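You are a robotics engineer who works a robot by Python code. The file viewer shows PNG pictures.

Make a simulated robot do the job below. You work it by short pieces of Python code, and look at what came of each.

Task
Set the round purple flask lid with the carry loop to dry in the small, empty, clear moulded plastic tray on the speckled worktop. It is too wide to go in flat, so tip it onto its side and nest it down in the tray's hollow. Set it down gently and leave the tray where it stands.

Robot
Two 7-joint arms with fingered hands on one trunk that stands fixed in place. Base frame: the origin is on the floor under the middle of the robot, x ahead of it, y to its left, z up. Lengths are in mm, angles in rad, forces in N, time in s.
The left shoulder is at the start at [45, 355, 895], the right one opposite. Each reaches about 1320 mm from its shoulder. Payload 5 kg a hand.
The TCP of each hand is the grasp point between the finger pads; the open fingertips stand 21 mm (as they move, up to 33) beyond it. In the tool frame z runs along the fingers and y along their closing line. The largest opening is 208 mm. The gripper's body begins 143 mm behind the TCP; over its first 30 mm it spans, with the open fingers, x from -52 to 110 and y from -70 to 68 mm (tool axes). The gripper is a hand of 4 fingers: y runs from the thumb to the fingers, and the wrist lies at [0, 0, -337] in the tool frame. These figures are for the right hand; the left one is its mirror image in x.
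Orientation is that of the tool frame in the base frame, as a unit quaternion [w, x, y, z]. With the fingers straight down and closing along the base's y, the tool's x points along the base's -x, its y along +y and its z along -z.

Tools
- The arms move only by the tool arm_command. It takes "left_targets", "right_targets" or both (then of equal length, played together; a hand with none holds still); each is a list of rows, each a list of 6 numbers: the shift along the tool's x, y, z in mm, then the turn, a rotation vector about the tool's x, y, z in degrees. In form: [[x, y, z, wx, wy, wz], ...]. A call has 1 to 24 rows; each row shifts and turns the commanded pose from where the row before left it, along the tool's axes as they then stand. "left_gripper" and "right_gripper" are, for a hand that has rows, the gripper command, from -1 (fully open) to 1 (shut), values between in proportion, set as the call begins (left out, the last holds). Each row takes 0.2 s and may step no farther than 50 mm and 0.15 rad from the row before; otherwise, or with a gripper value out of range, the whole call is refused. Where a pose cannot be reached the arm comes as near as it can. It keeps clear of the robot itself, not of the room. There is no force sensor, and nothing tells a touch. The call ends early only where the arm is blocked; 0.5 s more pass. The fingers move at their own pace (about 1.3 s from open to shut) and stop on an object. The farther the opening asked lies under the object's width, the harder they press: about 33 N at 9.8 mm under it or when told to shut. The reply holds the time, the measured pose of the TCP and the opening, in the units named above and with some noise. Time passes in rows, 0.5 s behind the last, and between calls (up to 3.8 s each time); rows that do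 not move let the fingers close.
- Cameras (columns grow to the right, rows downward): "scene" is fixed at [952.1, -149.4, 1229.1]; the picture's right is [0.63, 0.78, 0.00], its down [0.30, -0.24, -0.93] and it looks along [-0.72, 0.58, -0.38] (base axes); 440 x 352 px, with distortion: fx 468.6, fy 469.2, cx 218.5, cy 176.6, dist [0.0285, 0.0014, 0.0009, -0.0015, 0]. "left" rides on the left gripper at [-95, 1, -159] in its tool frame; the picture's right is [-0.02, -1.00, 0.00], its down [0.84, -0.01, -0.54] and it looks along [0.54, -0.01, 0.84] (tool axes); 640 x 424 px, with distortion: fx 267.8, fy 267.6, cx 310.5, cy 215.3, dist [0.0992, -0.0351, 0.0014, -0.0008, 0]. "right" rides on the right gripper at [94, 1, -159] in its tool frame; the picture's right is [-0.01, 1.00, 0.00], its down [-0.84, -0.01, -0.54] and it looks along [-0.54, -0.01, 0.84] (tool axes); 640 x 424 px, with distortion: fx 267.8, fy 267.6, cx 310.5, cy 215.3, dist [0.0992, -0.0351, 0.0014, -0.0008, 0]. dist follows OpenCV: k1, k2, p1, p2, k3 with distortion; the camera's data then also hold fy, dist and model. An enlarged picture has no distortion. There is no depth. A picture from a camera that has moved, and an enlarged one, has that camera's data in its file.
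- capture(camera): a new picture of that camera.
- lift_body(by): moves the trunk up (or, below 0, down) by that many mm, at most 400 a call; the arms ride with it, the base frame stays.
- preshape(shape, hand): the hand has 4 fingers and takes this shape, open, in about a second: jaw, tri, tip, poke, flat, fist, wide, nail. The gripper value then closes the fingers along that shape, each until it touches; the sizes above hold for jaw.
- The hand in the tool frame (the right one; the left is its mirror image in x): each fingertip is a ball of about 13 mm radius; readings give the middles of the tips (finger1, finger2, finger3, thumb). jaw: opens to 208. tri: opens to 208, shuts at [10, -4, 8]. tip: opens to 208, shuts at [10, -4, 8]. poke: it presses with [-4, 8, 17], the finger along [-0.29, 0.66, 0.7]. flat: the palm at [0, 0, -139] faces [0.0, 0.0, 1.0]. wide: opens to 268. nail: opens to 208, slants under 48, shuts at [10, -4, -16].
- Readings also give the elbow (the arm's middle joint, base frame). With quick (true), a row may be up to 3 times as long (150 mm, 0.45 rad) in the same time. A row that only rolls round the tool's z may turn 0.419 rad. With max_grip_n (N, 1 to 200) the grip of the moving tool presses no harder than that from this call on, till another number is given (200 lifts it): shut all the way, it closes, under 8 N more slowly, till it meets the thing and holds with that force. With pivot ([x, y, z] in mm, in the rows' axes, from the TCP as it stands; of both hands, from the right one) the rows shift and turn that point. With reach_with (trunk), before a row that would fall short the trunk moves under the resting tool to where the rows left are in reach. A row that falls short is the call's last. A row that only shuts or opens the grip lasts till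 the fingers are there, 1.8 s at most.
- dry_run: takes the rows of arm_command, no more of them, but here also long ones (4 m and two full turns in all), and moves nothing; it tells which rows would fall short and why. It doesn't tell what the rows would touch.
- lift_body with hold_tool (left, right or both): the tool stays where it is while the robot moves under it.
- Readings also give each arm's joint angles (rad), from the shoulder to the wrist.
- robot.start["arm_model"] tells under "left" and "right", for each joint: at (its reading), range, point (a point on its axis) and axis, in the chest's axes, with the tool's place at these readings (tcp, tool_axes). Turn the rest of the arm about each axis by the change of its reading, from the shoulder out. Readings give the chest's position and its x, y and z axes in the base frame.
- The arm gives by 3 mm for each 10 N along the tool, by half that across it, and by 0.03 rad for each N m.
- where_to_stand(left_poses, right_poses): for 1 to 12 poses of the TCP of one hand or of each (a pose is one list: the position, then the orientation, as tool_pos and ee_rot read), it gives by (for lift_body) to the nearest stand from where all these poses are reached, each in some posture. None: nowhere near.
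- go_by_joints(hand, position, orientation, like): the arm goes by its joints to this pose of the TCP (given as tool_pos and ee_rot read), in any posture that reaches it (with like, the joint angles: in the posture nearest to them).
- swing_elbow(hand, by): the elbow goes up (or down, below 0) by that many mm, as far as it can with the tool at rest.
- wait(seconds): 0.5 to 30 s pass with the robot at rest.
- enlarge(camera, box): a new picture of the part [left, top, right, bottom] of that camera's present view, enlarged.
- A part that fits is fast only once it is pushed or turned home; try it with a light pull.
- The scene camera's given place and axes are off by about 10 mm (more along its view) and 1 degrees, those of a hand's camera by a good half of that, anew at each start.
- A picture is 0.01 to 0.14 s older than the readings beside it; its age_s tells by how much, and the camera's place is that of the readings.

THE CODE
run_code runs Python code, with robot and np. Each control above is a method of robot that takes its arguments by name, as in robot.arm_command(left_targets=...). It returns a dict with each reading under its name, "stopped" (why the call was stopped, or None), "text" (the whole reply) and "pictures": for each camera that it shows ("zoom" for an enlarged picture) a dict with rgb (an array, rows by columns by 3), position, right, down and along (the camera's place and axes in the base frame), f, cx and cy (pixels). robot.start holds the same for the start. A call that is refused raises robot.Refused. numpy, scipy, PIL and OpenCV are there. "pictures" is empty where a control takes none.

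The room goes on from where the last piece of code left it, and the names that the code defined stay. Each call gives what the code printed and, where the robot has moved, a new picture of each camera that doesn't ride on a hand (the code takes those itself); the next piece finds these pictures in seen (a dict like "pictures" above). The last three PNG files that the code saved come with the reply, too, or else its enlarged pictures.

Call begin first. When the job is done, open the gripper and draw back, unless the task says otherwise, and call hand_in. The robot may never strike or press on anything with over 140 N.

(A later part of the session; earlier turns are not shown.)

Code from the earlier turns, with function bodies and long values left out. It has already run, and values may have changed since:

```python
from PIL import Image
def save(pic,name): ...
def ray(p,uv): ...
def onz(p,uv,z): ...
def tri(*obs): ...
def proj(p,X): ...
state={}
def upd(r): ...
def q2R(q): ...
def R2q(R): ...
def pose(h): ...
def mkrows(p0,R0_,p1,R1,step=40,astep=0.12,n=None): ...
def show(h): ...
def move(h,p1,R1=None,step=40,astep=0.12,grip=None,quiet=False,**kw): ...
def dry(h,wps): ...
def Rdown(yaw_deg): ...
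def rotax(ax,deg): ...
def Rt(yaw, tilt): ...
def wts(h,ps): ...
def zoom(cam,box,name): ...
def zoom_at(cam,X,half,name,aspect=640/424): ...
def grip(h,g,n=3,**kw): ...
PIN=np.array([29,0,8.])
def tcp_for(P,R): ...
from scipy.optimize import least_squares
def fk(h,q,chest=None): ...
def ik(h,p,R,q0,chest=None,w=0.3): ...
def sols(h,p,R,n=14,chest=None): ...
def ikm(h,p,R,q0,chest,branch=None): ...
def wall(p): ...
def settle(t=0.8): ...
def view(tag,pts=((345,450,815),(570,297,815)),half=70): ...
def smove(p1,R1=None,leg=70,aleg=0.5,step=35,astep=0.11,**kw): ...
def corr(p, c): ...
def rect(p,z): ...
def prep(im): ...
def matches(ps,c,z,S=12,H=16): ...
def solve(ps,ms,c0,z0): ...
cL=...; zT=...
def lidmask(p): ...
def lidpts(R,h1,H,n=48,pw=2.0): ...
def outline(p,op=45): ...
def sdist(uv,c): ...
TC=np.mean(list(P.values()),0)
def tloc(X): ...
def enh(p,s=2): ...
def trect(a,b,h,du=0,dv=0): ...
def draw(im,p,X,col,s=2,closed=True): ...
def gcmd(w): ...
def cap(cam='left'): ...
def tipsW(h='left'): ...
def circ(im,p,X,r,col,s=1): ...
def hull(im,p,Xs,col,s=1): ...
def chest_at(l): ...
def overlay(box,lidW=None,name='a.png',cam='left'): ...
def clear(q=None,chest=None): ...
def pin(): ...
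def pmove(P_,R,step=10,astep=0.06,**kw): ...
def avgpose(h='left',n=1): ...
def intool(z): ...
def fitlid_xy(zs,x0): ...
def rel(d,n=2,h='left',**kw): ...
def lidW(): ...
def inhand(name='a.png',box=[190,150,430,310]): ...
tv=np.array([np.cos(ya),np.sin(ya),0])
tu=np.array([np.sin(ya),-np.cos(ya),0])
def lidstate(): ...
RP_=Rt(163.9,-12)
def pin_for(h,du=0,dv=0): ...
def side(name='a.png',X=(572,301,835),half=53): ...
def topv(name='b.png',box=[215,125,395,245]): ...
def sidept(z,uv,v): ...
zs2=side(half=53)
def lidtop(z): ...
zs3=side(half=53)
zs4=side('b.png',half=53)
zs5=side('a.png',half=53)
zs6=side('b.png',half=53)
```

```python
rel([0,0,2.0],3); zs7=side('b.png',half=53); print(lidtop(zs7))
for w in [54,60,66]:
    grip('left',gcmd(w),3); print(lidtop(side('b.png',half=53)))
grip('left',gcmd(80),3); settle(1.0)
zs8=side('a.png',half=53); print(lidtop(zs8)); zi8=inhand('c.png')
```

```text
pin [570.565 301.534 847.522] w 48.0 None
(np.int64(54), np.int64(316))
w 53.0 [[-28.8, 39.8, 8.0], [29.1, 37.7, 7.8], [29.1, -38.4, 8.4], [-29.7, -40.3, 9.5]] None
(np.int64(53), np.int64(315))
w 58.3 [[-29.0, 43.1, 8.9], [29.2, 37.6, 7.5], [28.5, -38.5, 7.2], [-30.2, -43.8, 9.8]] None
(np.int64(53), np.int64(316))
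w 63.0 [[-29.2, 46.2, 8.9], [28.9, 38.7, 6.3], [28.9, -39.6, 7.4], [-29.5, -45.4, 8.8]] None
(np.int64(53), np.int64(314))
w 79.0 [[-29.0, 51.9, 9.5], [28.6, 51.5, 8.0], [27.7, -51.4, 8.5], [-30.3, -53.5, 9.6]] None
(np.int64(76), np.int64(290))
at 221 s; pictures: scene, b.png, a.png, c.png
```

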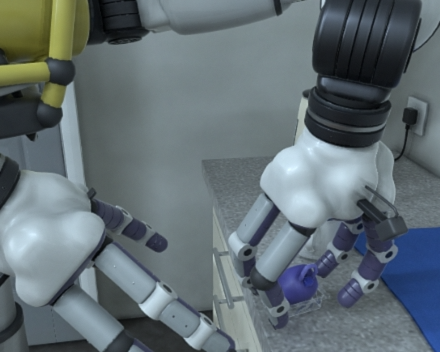

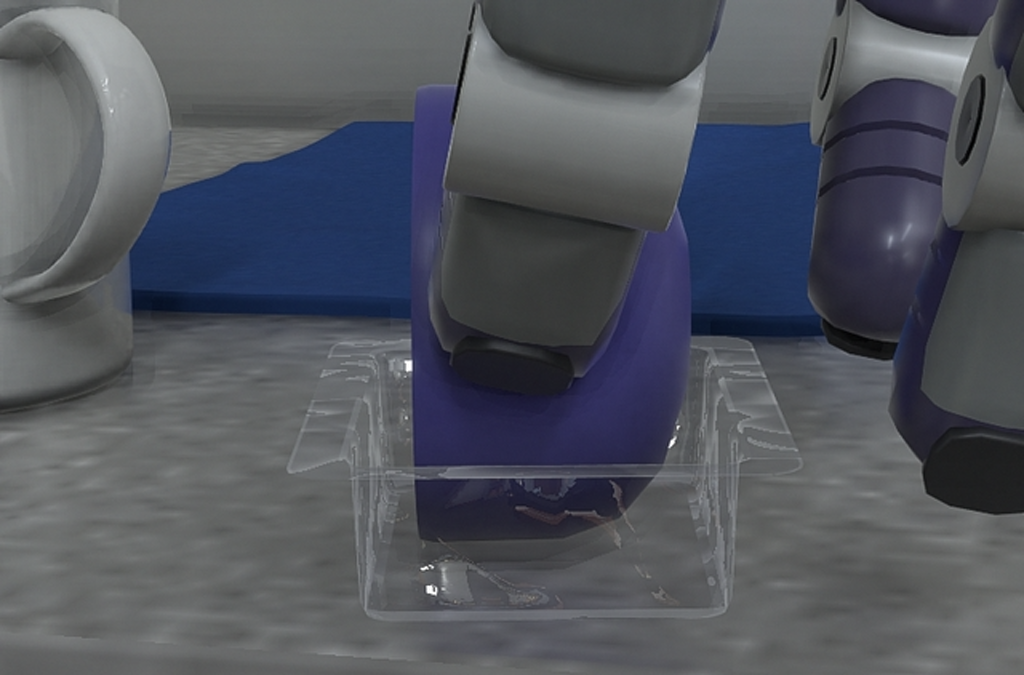

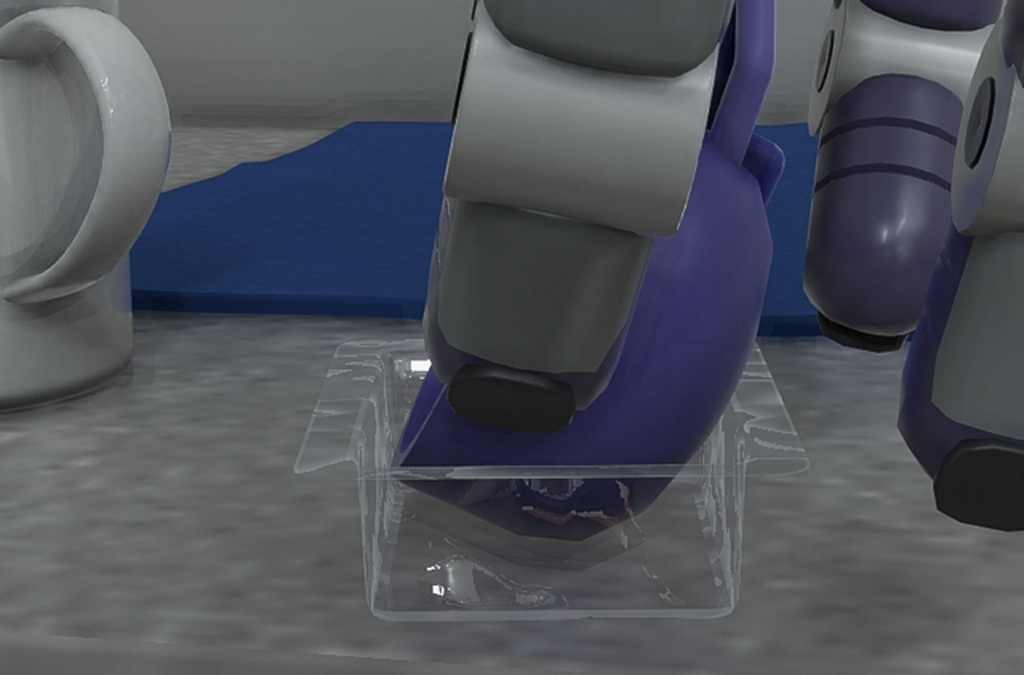

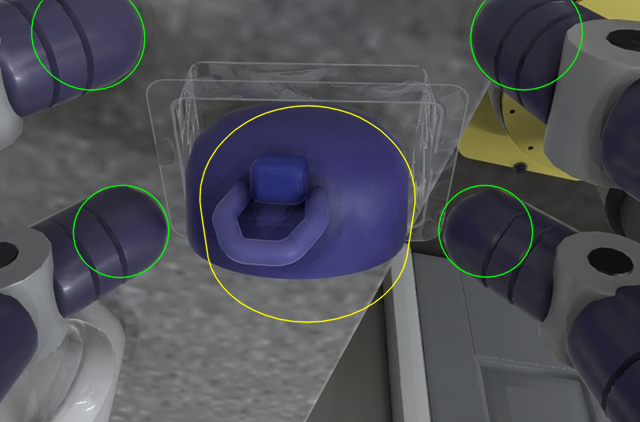

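```python
zlt=corr(zoom('left',[215,160,395,280],'c.png'),cL)
grip('left',gcmd(88),2)
rel([0,0,60],8)
zs9=side('a.png',X=(572,301,840),half=60)
zlt2=corr(zoom_at('left',(580,301,830),70,'b.png'),cL)
```

```text
w 87.6 [[-29.4, 56.4, 7.7], [29.0, 57.1, 8.3], [29.3, -56.8, 7.9], [-30.1, -57.2, 8.8]] None
pin [569.815 302.061 905.661] w 88.0 None
at 225 s; pictures: scene, c.png, a.png, b.png
```

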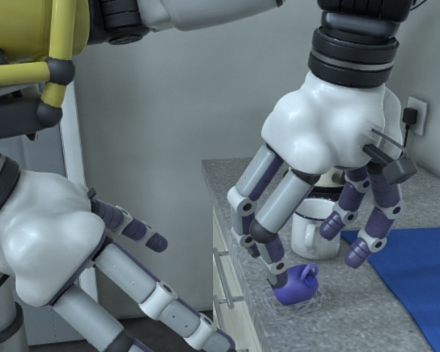

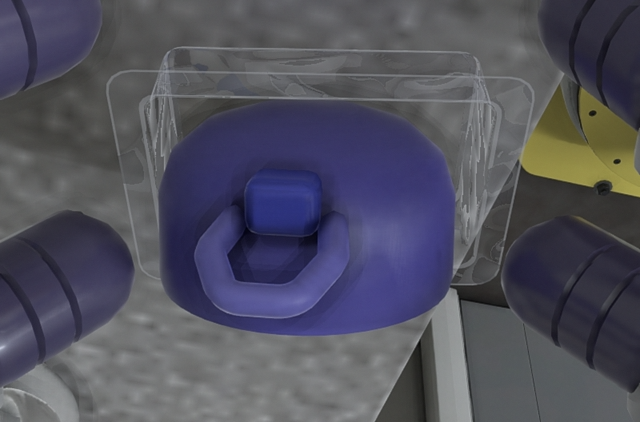

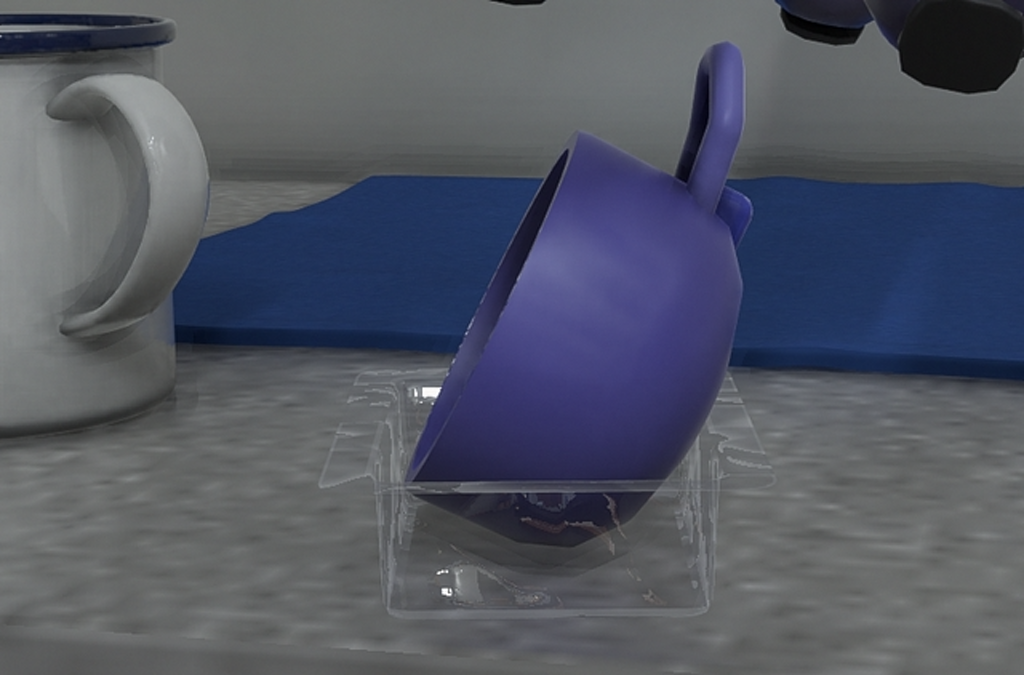

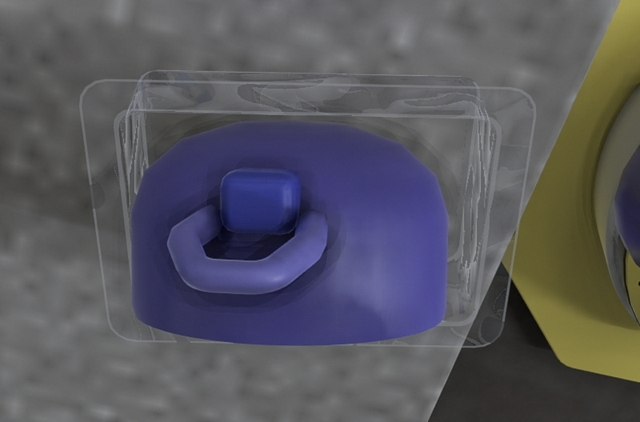

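```python
prof=np.array([(31.5,0),(31.5,18.2),(27.6,29),(20.7,34.6),(10,38),(0,39.2)])
a_=np.linspace(0,2*np.pi,48,endpoint=False)
LP2=np.array([(r*np.cos(b),r*np.sin(b),z) for r,z in prof for b in a_])
B=np.stack([tu,tv,[0,0,1]],1); O=np.array([TC[0],TC[1],zT])
def lidpose(x):
    u,v,h,th,yw=x
    Rr=rotax([0,0,1],yw)@rotax([0,1,0],th)@np.array([[0,0,1],[0,-1,0],[1,0,0.]])
    return O+B@np.array([u,v,h]),B@Rr
offR=B@np.array([4.5,0,2.8])
def corrR(z): q=dict(z); q['position']=np.array(z['position'])-offR; return q
def fitlid(zs,x0):
    OL=[outline(p) for p in zs]
    def f(x):
        c,Rr=lidpose(x); Pm=c+LP2@Rr.T
        return np.concatenate([sdist(proj(p,Pm),o)*np.dot(c-p['position'],p['along'])/p['f'] for p,o in zip(zs,OL)])
    s=least_squares(f,x0,loss='cauchy',f_scale=0.5,diff_step=None); print('fit u,v,h,tilt,yaw',s.x,'med',np.median(np.abs(s.fun))); return s.x
xl=fitlid([zlt,zlt2,corrR(zs9)],[-7.5,3,40,26,0.1])
c,Rr=lidpose(xl); PR=c+Rr@np.array([13,0,12.]); print('pinch',tloc(PR),'lowest',(c+LP2@Rr.T)[:,2].min()-zT)
# room in the hollow while turning upright about the pinch
dense=np.vstack([np.linspace(prof[i],prof[i+1],12) for i in range(5)])
sec=np.vstack([np.c_[dense[:,0],dense[:,1]],np.c_[-dense[:,0],dense[:,1]],np.c_[np.linspace(-31.5,31.5,40),np.zeros(40)]])
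def room(th,hp):
    t=np.radians(th); d=sec-[13,12]; U=d[:,0]*np.sin(t)+d[:,1]*np.cos(t); Hh=hp+d[:,0]*np.cos(t)-d[:,1]*np.sin(t)
    k=Hh<25; w=23.5+2.3*Hh[k]/24.4
    return (-w-U[k]).max()+0.9,(w-U[k]).min()+0.9,Hh.min()
for th,hp in [(xl[3],tloc(PR)[2]),(xl[3],51),(20,51),(13,51),(6,51),(0,51),(0,47.3),(3,47.6)]: print(round(th),round(hp,1),np.round(room(th,hp),1))
```

```text
fit u,v,h,tilt,yaw [-5.835  2.264 44.578 29.45  -0.151] med 0.7833423794571016
pinch [11.006  2.22  49.999] lowest 6.286400624475391
29 50.0 [ 8.1 10.   6.3]
29 51 [ 8.  10.5  7.3]
20 51 [2.6 8.1 7. ]
13 51 [-1.9  5.9  6.2]
6 51 [-6.8  3.7  6.1]
0 51 [-11.2   1.9   6.5]
0 47.3 [-10.9   0.7   2.8]
3 47.6 [-8.6  1.8  2.8]
at 225 s; pictures: none, as the robot has not moved
```

```python
def fitlid(zs,x0,hfix=2.8):
    OL=[]
    for p in zs:
        o=outline(p); c,Rr=lidpose(x0); d=sdist(proj(p,c+LP2@Rr.T),o)*np.dot(c-p['position'],p['along'])/p['f']; OL.append(o[np.abs(d)<2.5])
    def f(x):
        c,Rr=lidpose(x); Pm=c+LP2@Rr.T
        return np.concatenate([sdist(proj(p,Pm),o)*np.dot(c-p['position'],p['along'])/p['f'] for p,o in zip(zs,OL)])
    s=least_squares(f,x0,loss='cauchy',f_scale=0.5); print('fit u,v,h,tilt,yaw',s.x,'med',np.median(np.abs(s.fun))); return s.x
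def ovl(zs,x,name):
    c,Rr=lidpose(x); ims=[]
    for p in zs:
        im=np.asarray(p['rgb']).astype(np.uint8).copy(); hull(im,p,c+LP2@Rr.T,(255,255,0)); draw(im,p,c+LP2[:48]@Rr.T,(255,0,0),1); draw(im,p,trect(32.75,44.7,24.4,du=0.9),(0,255,0),1); ims.append(im[:420])
    while len(ims)%2: ims.append(ims[0]*0)
    Image.fromarray(np.vstack([np.hstack(ims[i:i+2]) for i in range(0,len(ims),2)])).save(name)
x0=[-7.5,3,40.3,26,0.1]
ovl([zlt,zlt2,corrR(zs9)],x0,'a.png')
xl=fitlid([zlt,zlt2,corrR(zs9)],x0); ovl([zlt,zlt2,corrR(zs9)],xl,'b.png')
```

```text
fit u,v,h,tilt,yaw [-6.87   2.194 42.947 28.511 -0.608] med 0.39378013408999357
at 225 s; pictures: a.png, b.png
```

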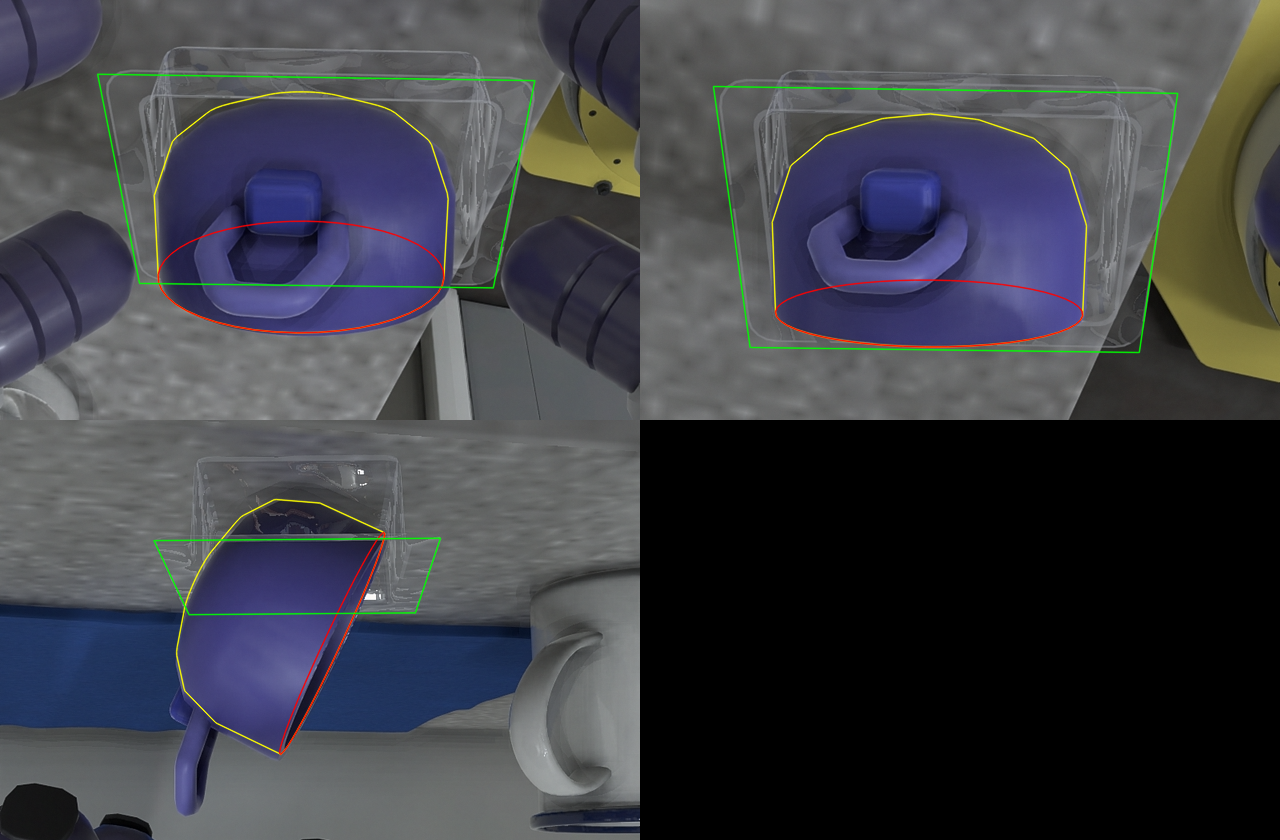

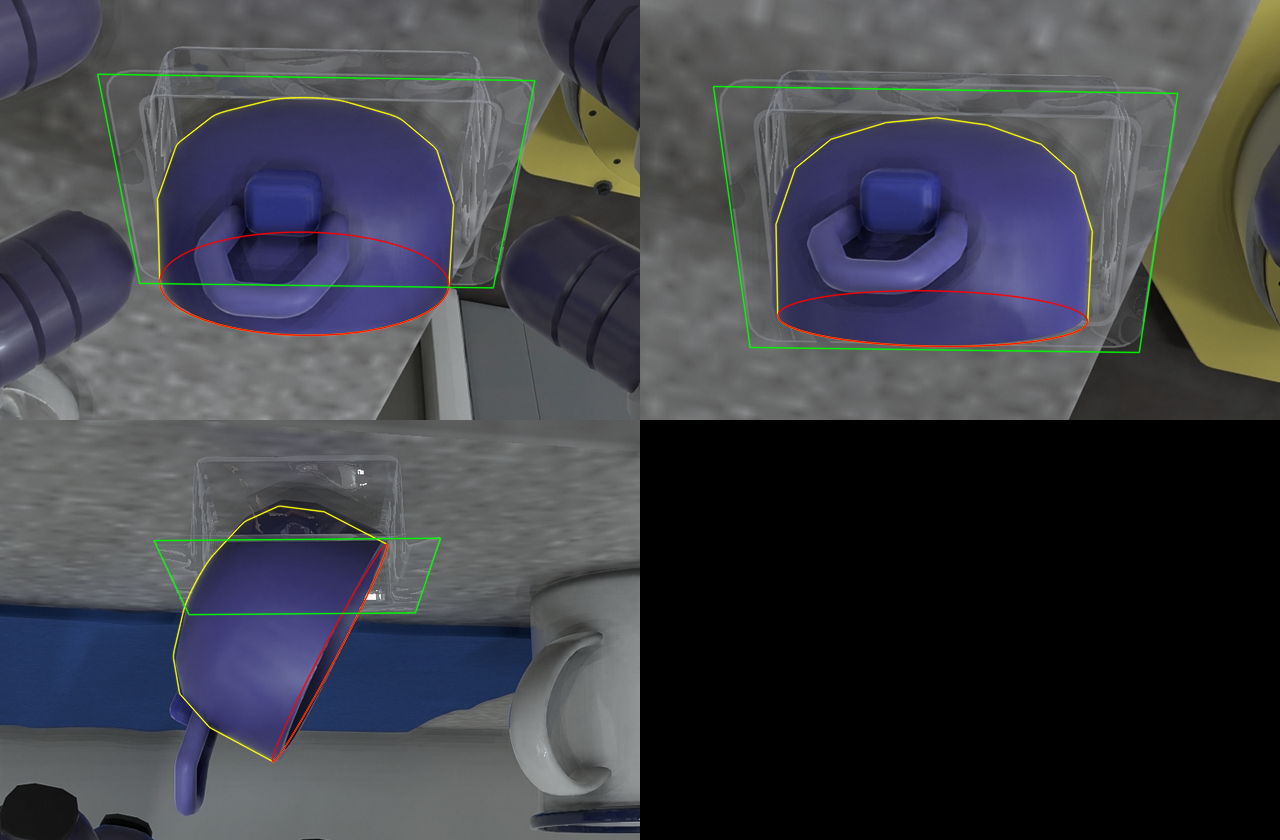

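```python
xl=[-7.7,2.6,41,26,0]; c,Rr=lidpose(xl); PR=c+Rr@np.array([13,0,12.]); print(tloc(PR))
pmove(PR+[0,0,15],RP_,step=8)
d=PR+[0,0,0.5]-pin(); rel(d,5); print(tloc(pin()))
zs10=side('a.png',X=(572,301,840),half=60)
zl10=corr(zoom('left',[200,160,410,300],'b.png'),cL)
```

```text
[ 8.784  2.6   47.424]
pin [581.001 300.583 863.108] roterr deg [ 0.284  0.411 -0.092] w 88.0 clear 208 q [1.834, 0.703, -1.902, 1.808, -1.257, 1.524, -0.813] None
pin [581.914 301.017 846.443] w 88.0 None
[ 9.438  2.482 47.415]
at 229 s; pictures: scene, a.png, b.png
```

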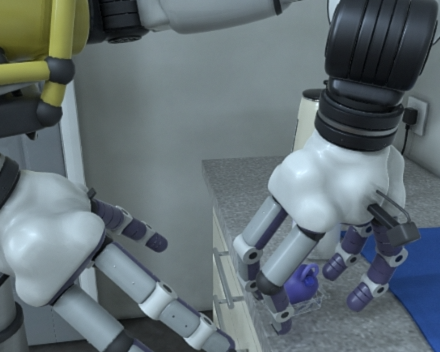

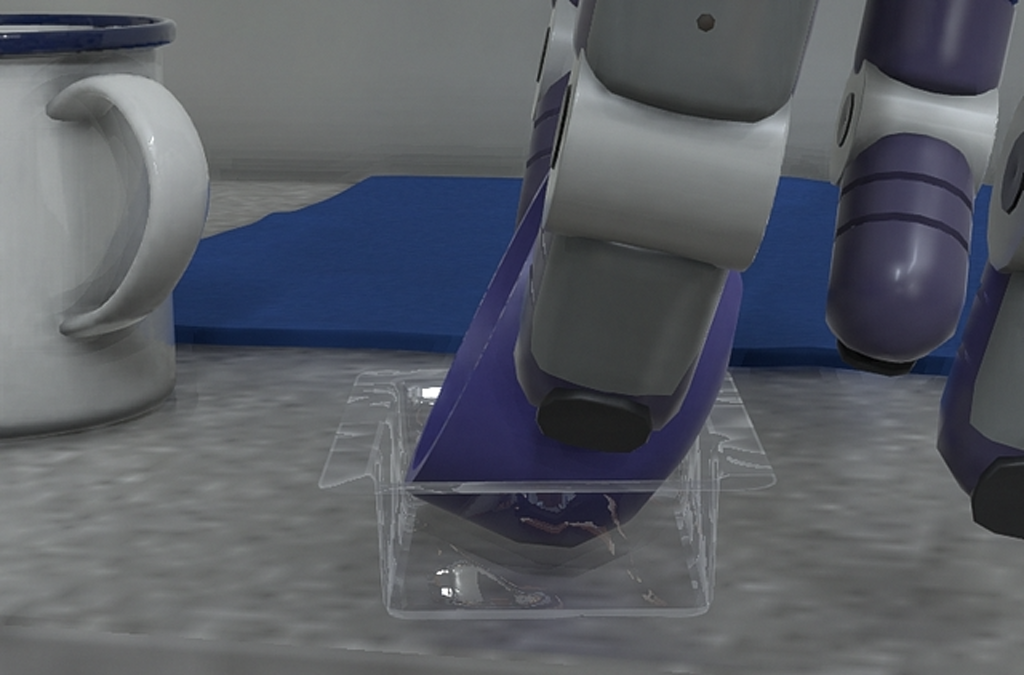

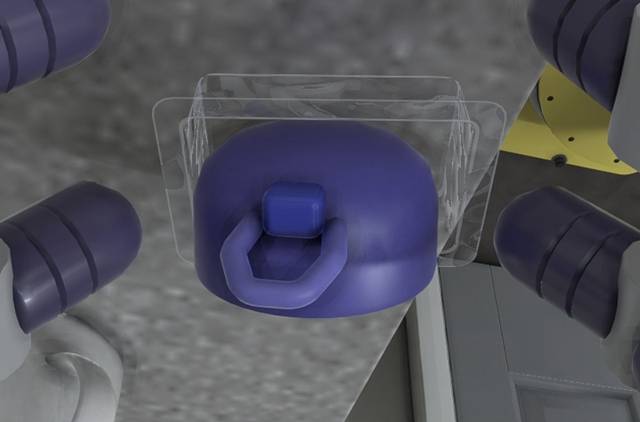

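```python
rel(-1.0*tu,2)
grip('left',gcmd(68),3)
grip('left',gcmd(48),5,max_grip_n=12); avgpose(); print(tloc(pin()))
zs11=side('b.png',X=(572,301,840),half=60)
rel([0,0,4.0],4); print(tloc(pin()),state['left_fingertips'])
zs12=side('a.png',X=(572,301,840),half=60)
zl12=corr(zoom('left',[200,160,410,300],'c.png'),cL)
```

```text
pin [580.611 301.515 845.561] w 88.0 None
w 67.9 [[-28.9, 47.4, 9.1], [28.8, 46.7, 8.0], [29.0, -46.1, 8.4], [-30.2, -47.4, 9.1]] None
w 48.2 [[-29.6, 36.7, 7.8], [29.5, 40.3, 9.5], [29.4, -40.3, 8.5], [-29.8, -37.2, 7.8]] None
[ 8.574  2.84  48.537]
pin [580.965 301.413 849.156] w 48.6 None
[ 8.417  2.599 50.128] [[-29.6, 36.7, 7.8], [28.6, 38.5, 8.8], [30.3, -39.4, 9.7], [-29.8, -37.2, 7.8]]
at 236 s; pictures: scene, b.png, a.png, c.png
```

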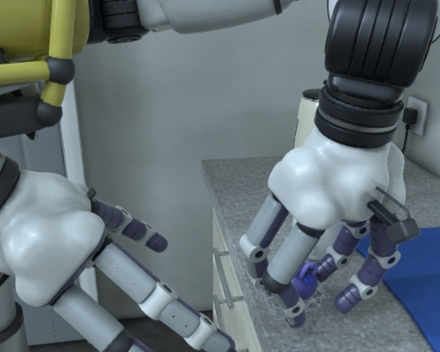

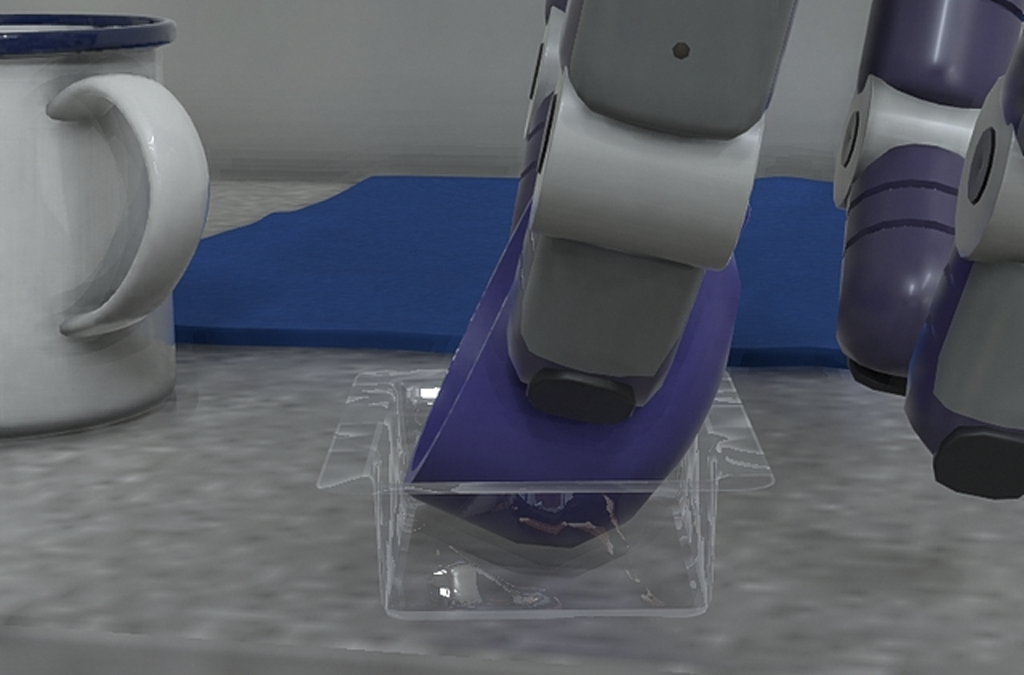

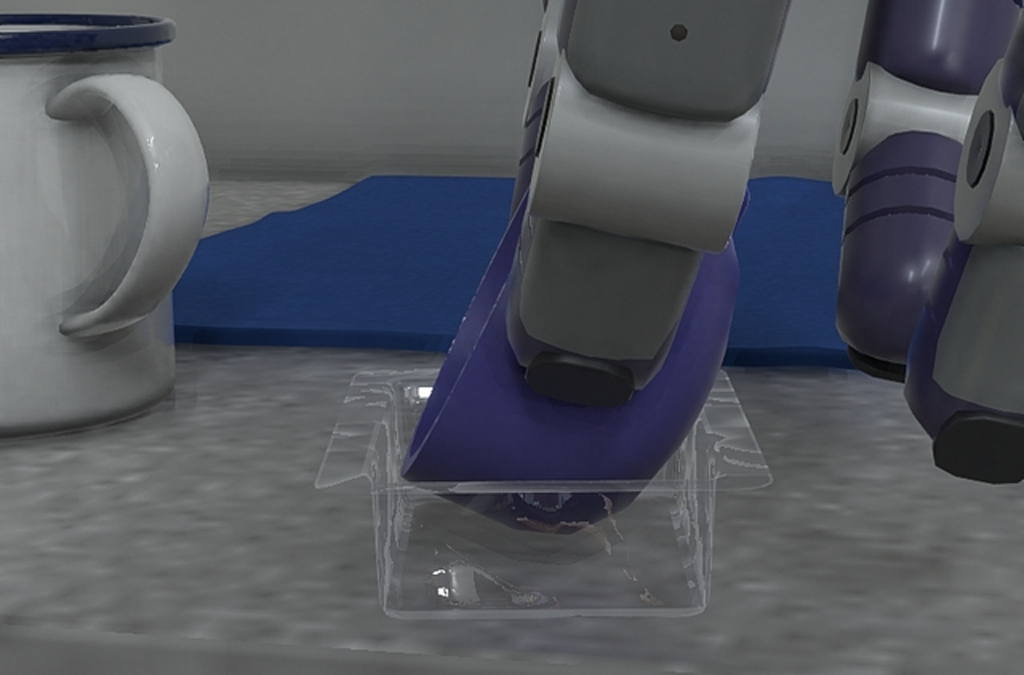

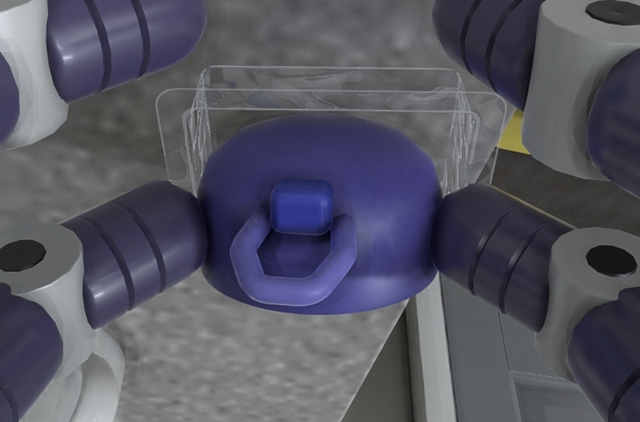

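```python
def relrot(d,deg,n):
    # shift the pinch point by d (base frame) while turning the tool by deg of tilt about its y
    p0,R0_=pose('left'); P0=p0+R0_@PIN; rows=[]; p=p0; R=R0_
    for i in range(1,n+1):
        Rn=R0_@rotax([0,1,0],-deg*i/n); pn=P0+np.array(d)*i/n-Rn@PIN
        rows.append([float(a) for a in R.T@(pn-p)]+[0,-deg/n,0]); p,R=pn,Rn
    r=upd(robot.arm_command(left_targets=rows)); avgpose(); R=pose('left')[1]
    print('pin',tloc(pin()),'tilt %.1f'%np.degrees(np.arcsin(-R[2,0])),'clear',clear()[0],r['stopped']); return r
p0,R0_=pose('left'); Rn=R0_@rotax([0,1,0],-26)
dry('left',[(pin()-12*tu+[0,0,8]-Rn@PIN,Rn)])
relrot(-2.0*tu+[0,0,8],6,8)
zs13=side('b.png',X=(572,301,840),half=60)
relrot(-4.0*tu,9,8)
zs14=side('a.png',X=(572,301,840),half=60)
```

```text
every row is in reach
left fingertips at the last pose, as now bent (base frame): [[634.0, 325.0, 871.0], [581.0, 343.0, 856.0], [559.0, 268.0, 857.0], [614.0, 254.0, 872.0]]
pin [ 6.286  4.026 57.965] tilt -6.2 clear 208 None
pin [ 1.115  4.332 58.338] tilt 2.9 clear 206 None
at 242 s; pictures: scene, b.png, a.png
```

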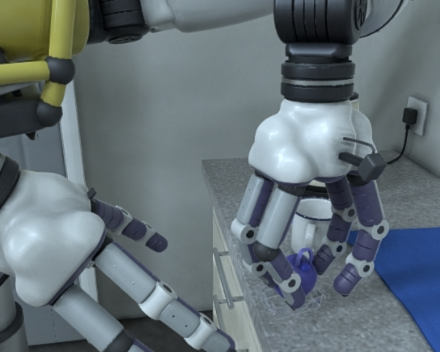

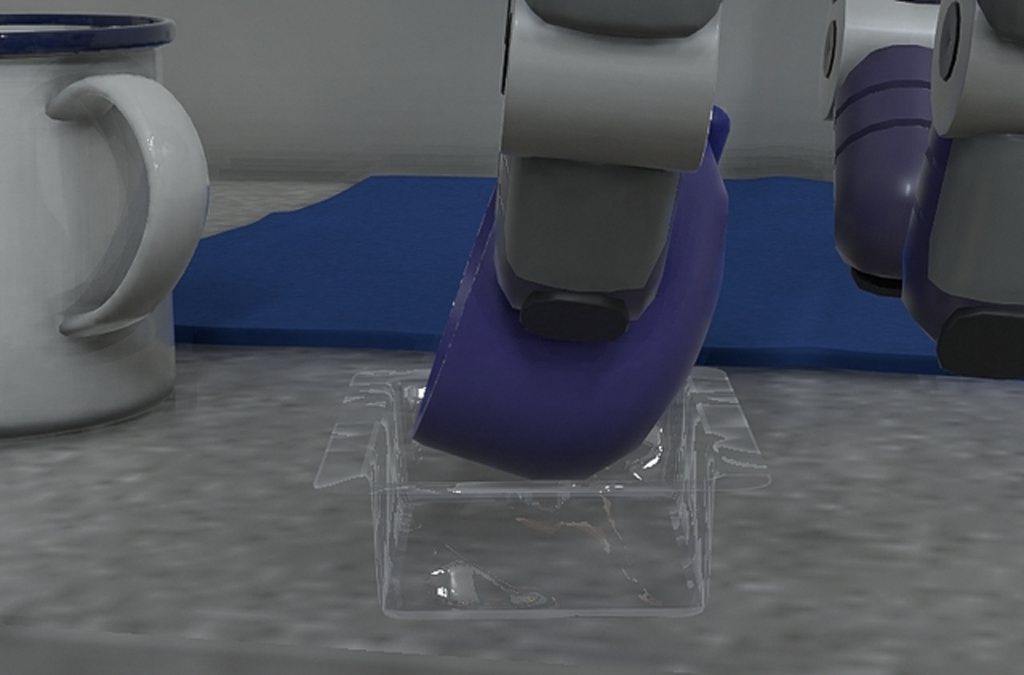

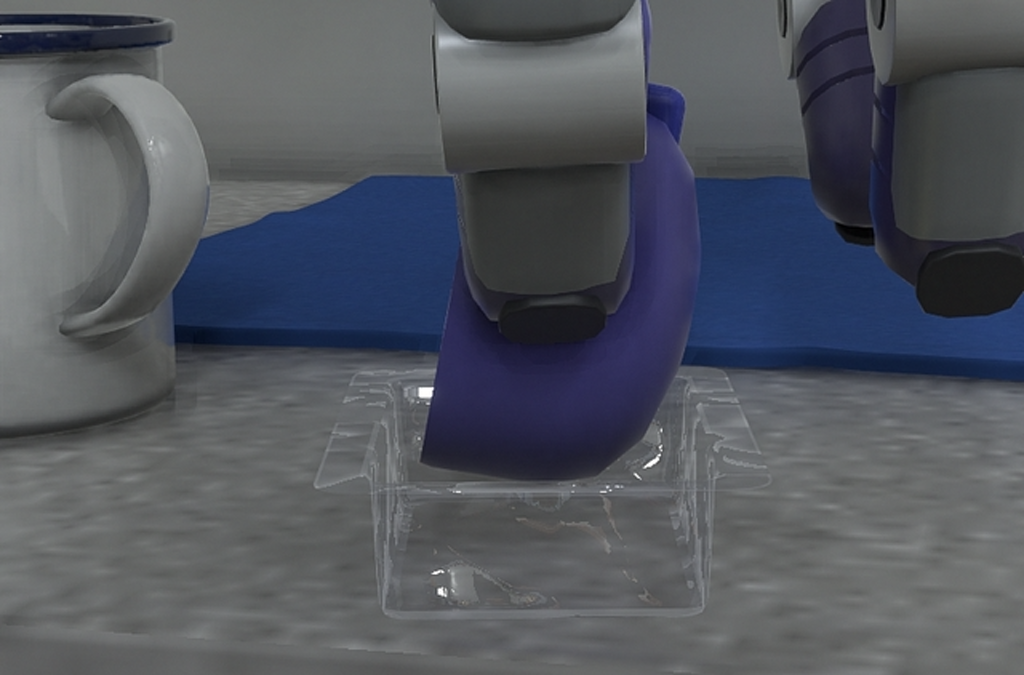

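```python
relrot(-4.0*tu-2.0*tv,10.5,8)
rel([0,0,-7.5],5); print(tloc(pin()))
zs15=side('a.png',X=(572,301,840),half=60)
zl15=corr(zoom('left',[200,150,410,290],'c.png'),cL)
```

```text
pin [-3.322  2.403 58.162] tilt 13.3 clear 203 None
pin [570.442 304.032 849.176] w 47.8 None
[-2.42   2.197 50.148]
at 246 s; pictures: scene, a.png, c.png
```

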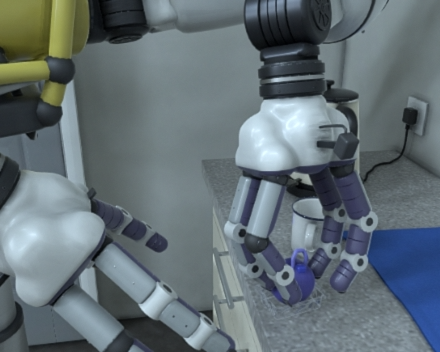

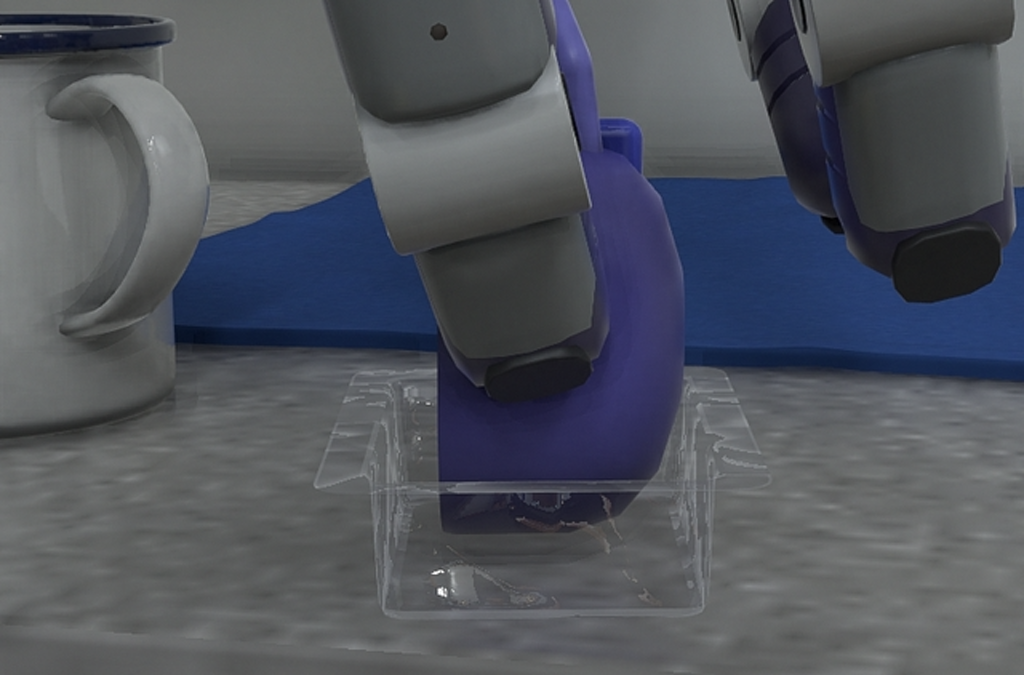

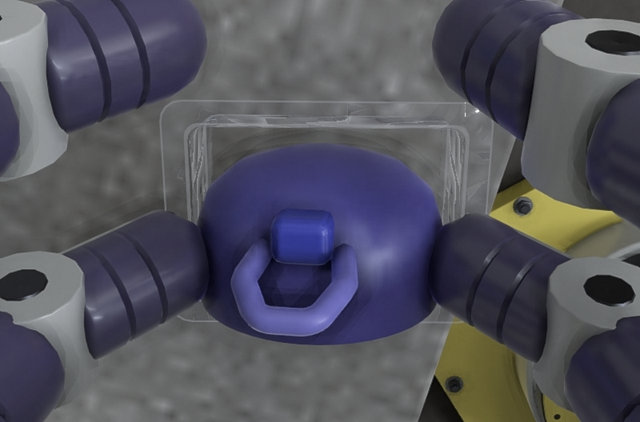

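```python
rel(3.0*tu+[0,0,-1.0],5); print(tloc(pin()))
zs16=side('a.png',X=(572,301,840),half=60)
zl16=corr(zoom('left',[255,170,365,243],'c.png'),cL)
```

```text
pin [573.766 303.143 848.274] w 47.8 None
[ 1.02   2.264 49.245]
at 248 s; pictures: scene, a.png, c.png
```

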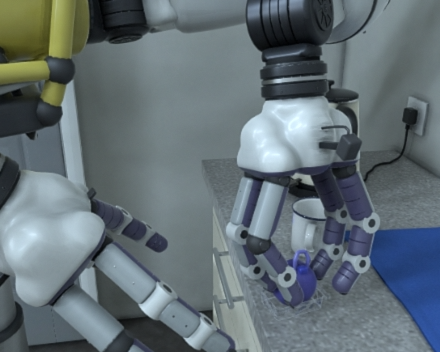

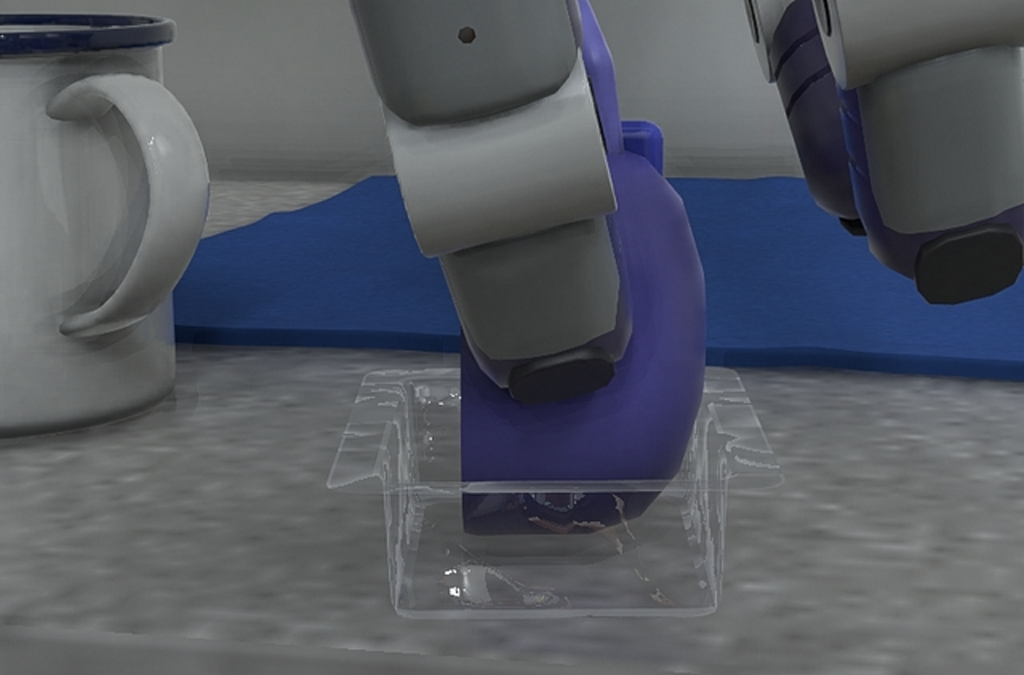

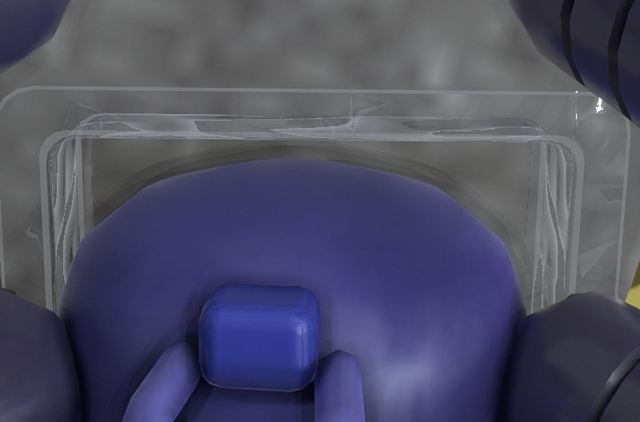

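```python
def marks(z):
    m=lidmask(z)[::-1,::-1]; ys=np.where(m[:,398:410].sum(1)>6)[0]; xs=np.where(m[190:200].sum(0)>6)[0]
    xs=xs[(xs>400)&(xs<470)]; return 'knob top',ys[ys>60].min(),'dome',xs.max()
print(marks(zs16))
for i in range(2):
    rel(-0.15*tu+[0,0,-1.2],3); z=side('a.png',X=(572,301,840),half=60); print(tloc(pin()),marks(z),z['cx'],z['cy'])
```

```text
('knob top', np.int64(75), 'dome', np.int64(469))
pin [572.765 302.948 847.999] w 47.8 None
[ 0.113  1.799 48.97 ] ('knob top', np.int64(81), 'dome', np.int64(469)) 306.5 151.5
pin [572.91  303.139 847.671] w 47.8 None
[ 0.199  2.024 48.643] ('knob top', np.int64(82), 'dome', np.int64(469)) 306.5 151.5
at 251 s; pictures: scene, a.png
```

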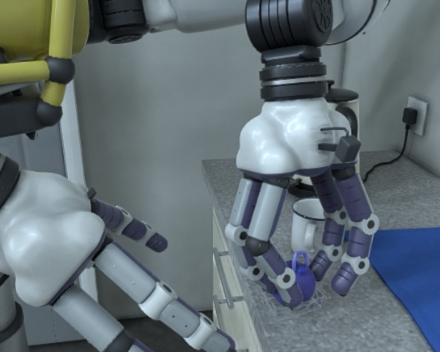

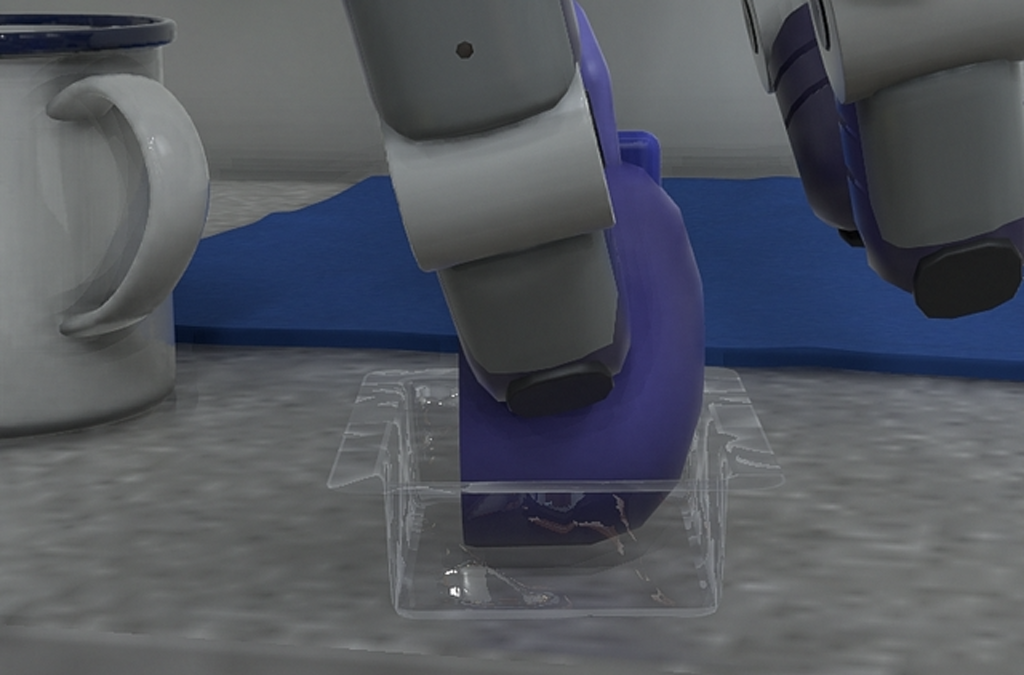

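```python
rel([0,0,0.5],2)
for w in [58,64,68,72,76]:
    grip('left',gcmd(w),3); z=side('b.png',X=(572,301,840),half=60); print(marks(z))
grip('left',gcmd(86),3); settle(1.5)
zs17=side('a.png',X=(572,301,840),half=60); print(marks(zs17))
zl17=corr(zoom('left',[200,150,410,290],'c.png'),cL)
```

```text
pin [573.011 303.289 847.488] w 47.8 None
w 56.9 [[-29.1, 42.4, 7.3], [29.2, 38.5, 7.4], [28.5, -38.3, 6.8], [-29.5, -41.3, 9.5]] None
('knob top', np.int64(81), 'dome', np.int64(469))
w 61.7 [[-28.7, 44.8, 8.8], [29.2, 39.3, 6.7], [28.5, -38.3, 6.8], [-30.1, -44.9, 9.1]] None
('knob top', np.int64(80), 'dome', np.int64(469))
w 65.8 [[-28.7, 47.7, 8.3], [28.6, 42.8, 7.8], [28.5, -43.6, 7.2], [-30.2, -47.6, 9.3]] None
('knob top', np.int64(82), 'dome', np.int64(469))
w 71.5 [[-28.6, 48.1, 8.2], [28.5, 49.1, 7.8], [28.8, -49.8, 8.2], [-30.0, -48.5, 9.5]] None
('knob top', np.int64(83), 'dome', np.int64(469))
w 74.6 [[-29.6, 50.3, 8.7], [28.9, 50.1, 7.3], [28.9, -51.1, 7.7], [-30.1, -49.7, 8.5]] None
('knob top', np.int64(83), 'dome', np.int64(469))
w 86.0 [[-29.4, 55.9, 9.1], [29.1, 56.0, 8.2], [28.8, -54.7, 6.8], [-29.7, -56.2, 8.9]] None
('knob top', np.int64(83), 'dome', np.int64(469))
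at 261 s; pictures: scene, b.png, a.png, c.png
```

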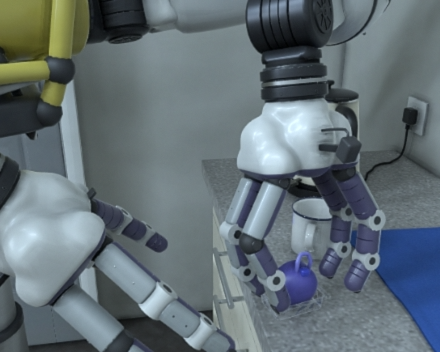

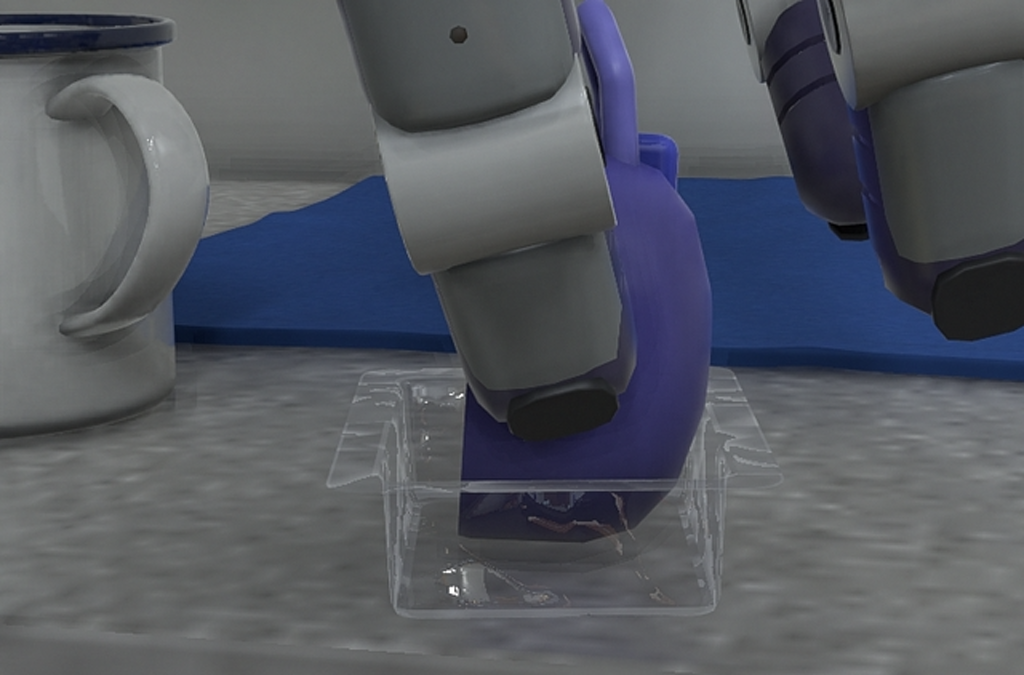

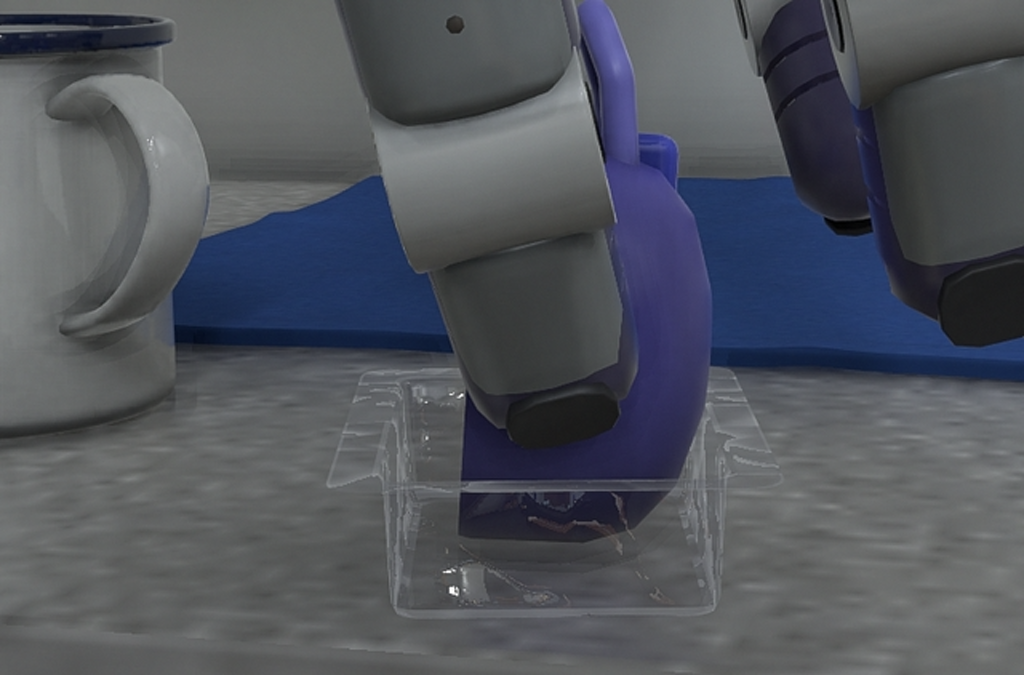

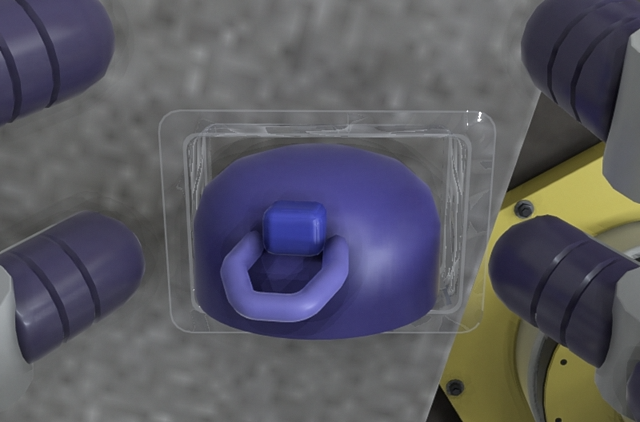

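```python
rel([0,0,70],8); rel([0,0,90],4)
grip('left',-1,3)
za_=side('b.png',X=(572,301,840),half=60)
upd(robot.wait(seconds=10))
zb_=side('a.png',X=(572,301,840),half=60)
print('lid mask change px',int((lidmask(za_)!=lidmask(zb_)).sum()),'of',int(lidmask(zb_).sum()))
zc_=corr(zoom_at('left',(574,301,820),53,'c.png'),cL)
im=np.asarray(zc_['rgb']).astype(np.uint8).copy(); draw(im,zc_,trect(32.75,44.7,24.4),(255,255,0),1); Image.fromarray(im).save('c.png')
```

```text
pin [573.19  304.27  916.471] w 86.0 None
pin [ 574.542  304.648 1005.857] w 86.0 None
w 206.5 [[-28.6, 116.6, 7.8], [29.6, 117.2, 7.6], [29.1, -117.0, 8.1], [-30.0, -116.8, 7.8]] None
lid mask change px 678 of 75556
at 278 s; pictures: scene, b.png, a.png, c.png
```

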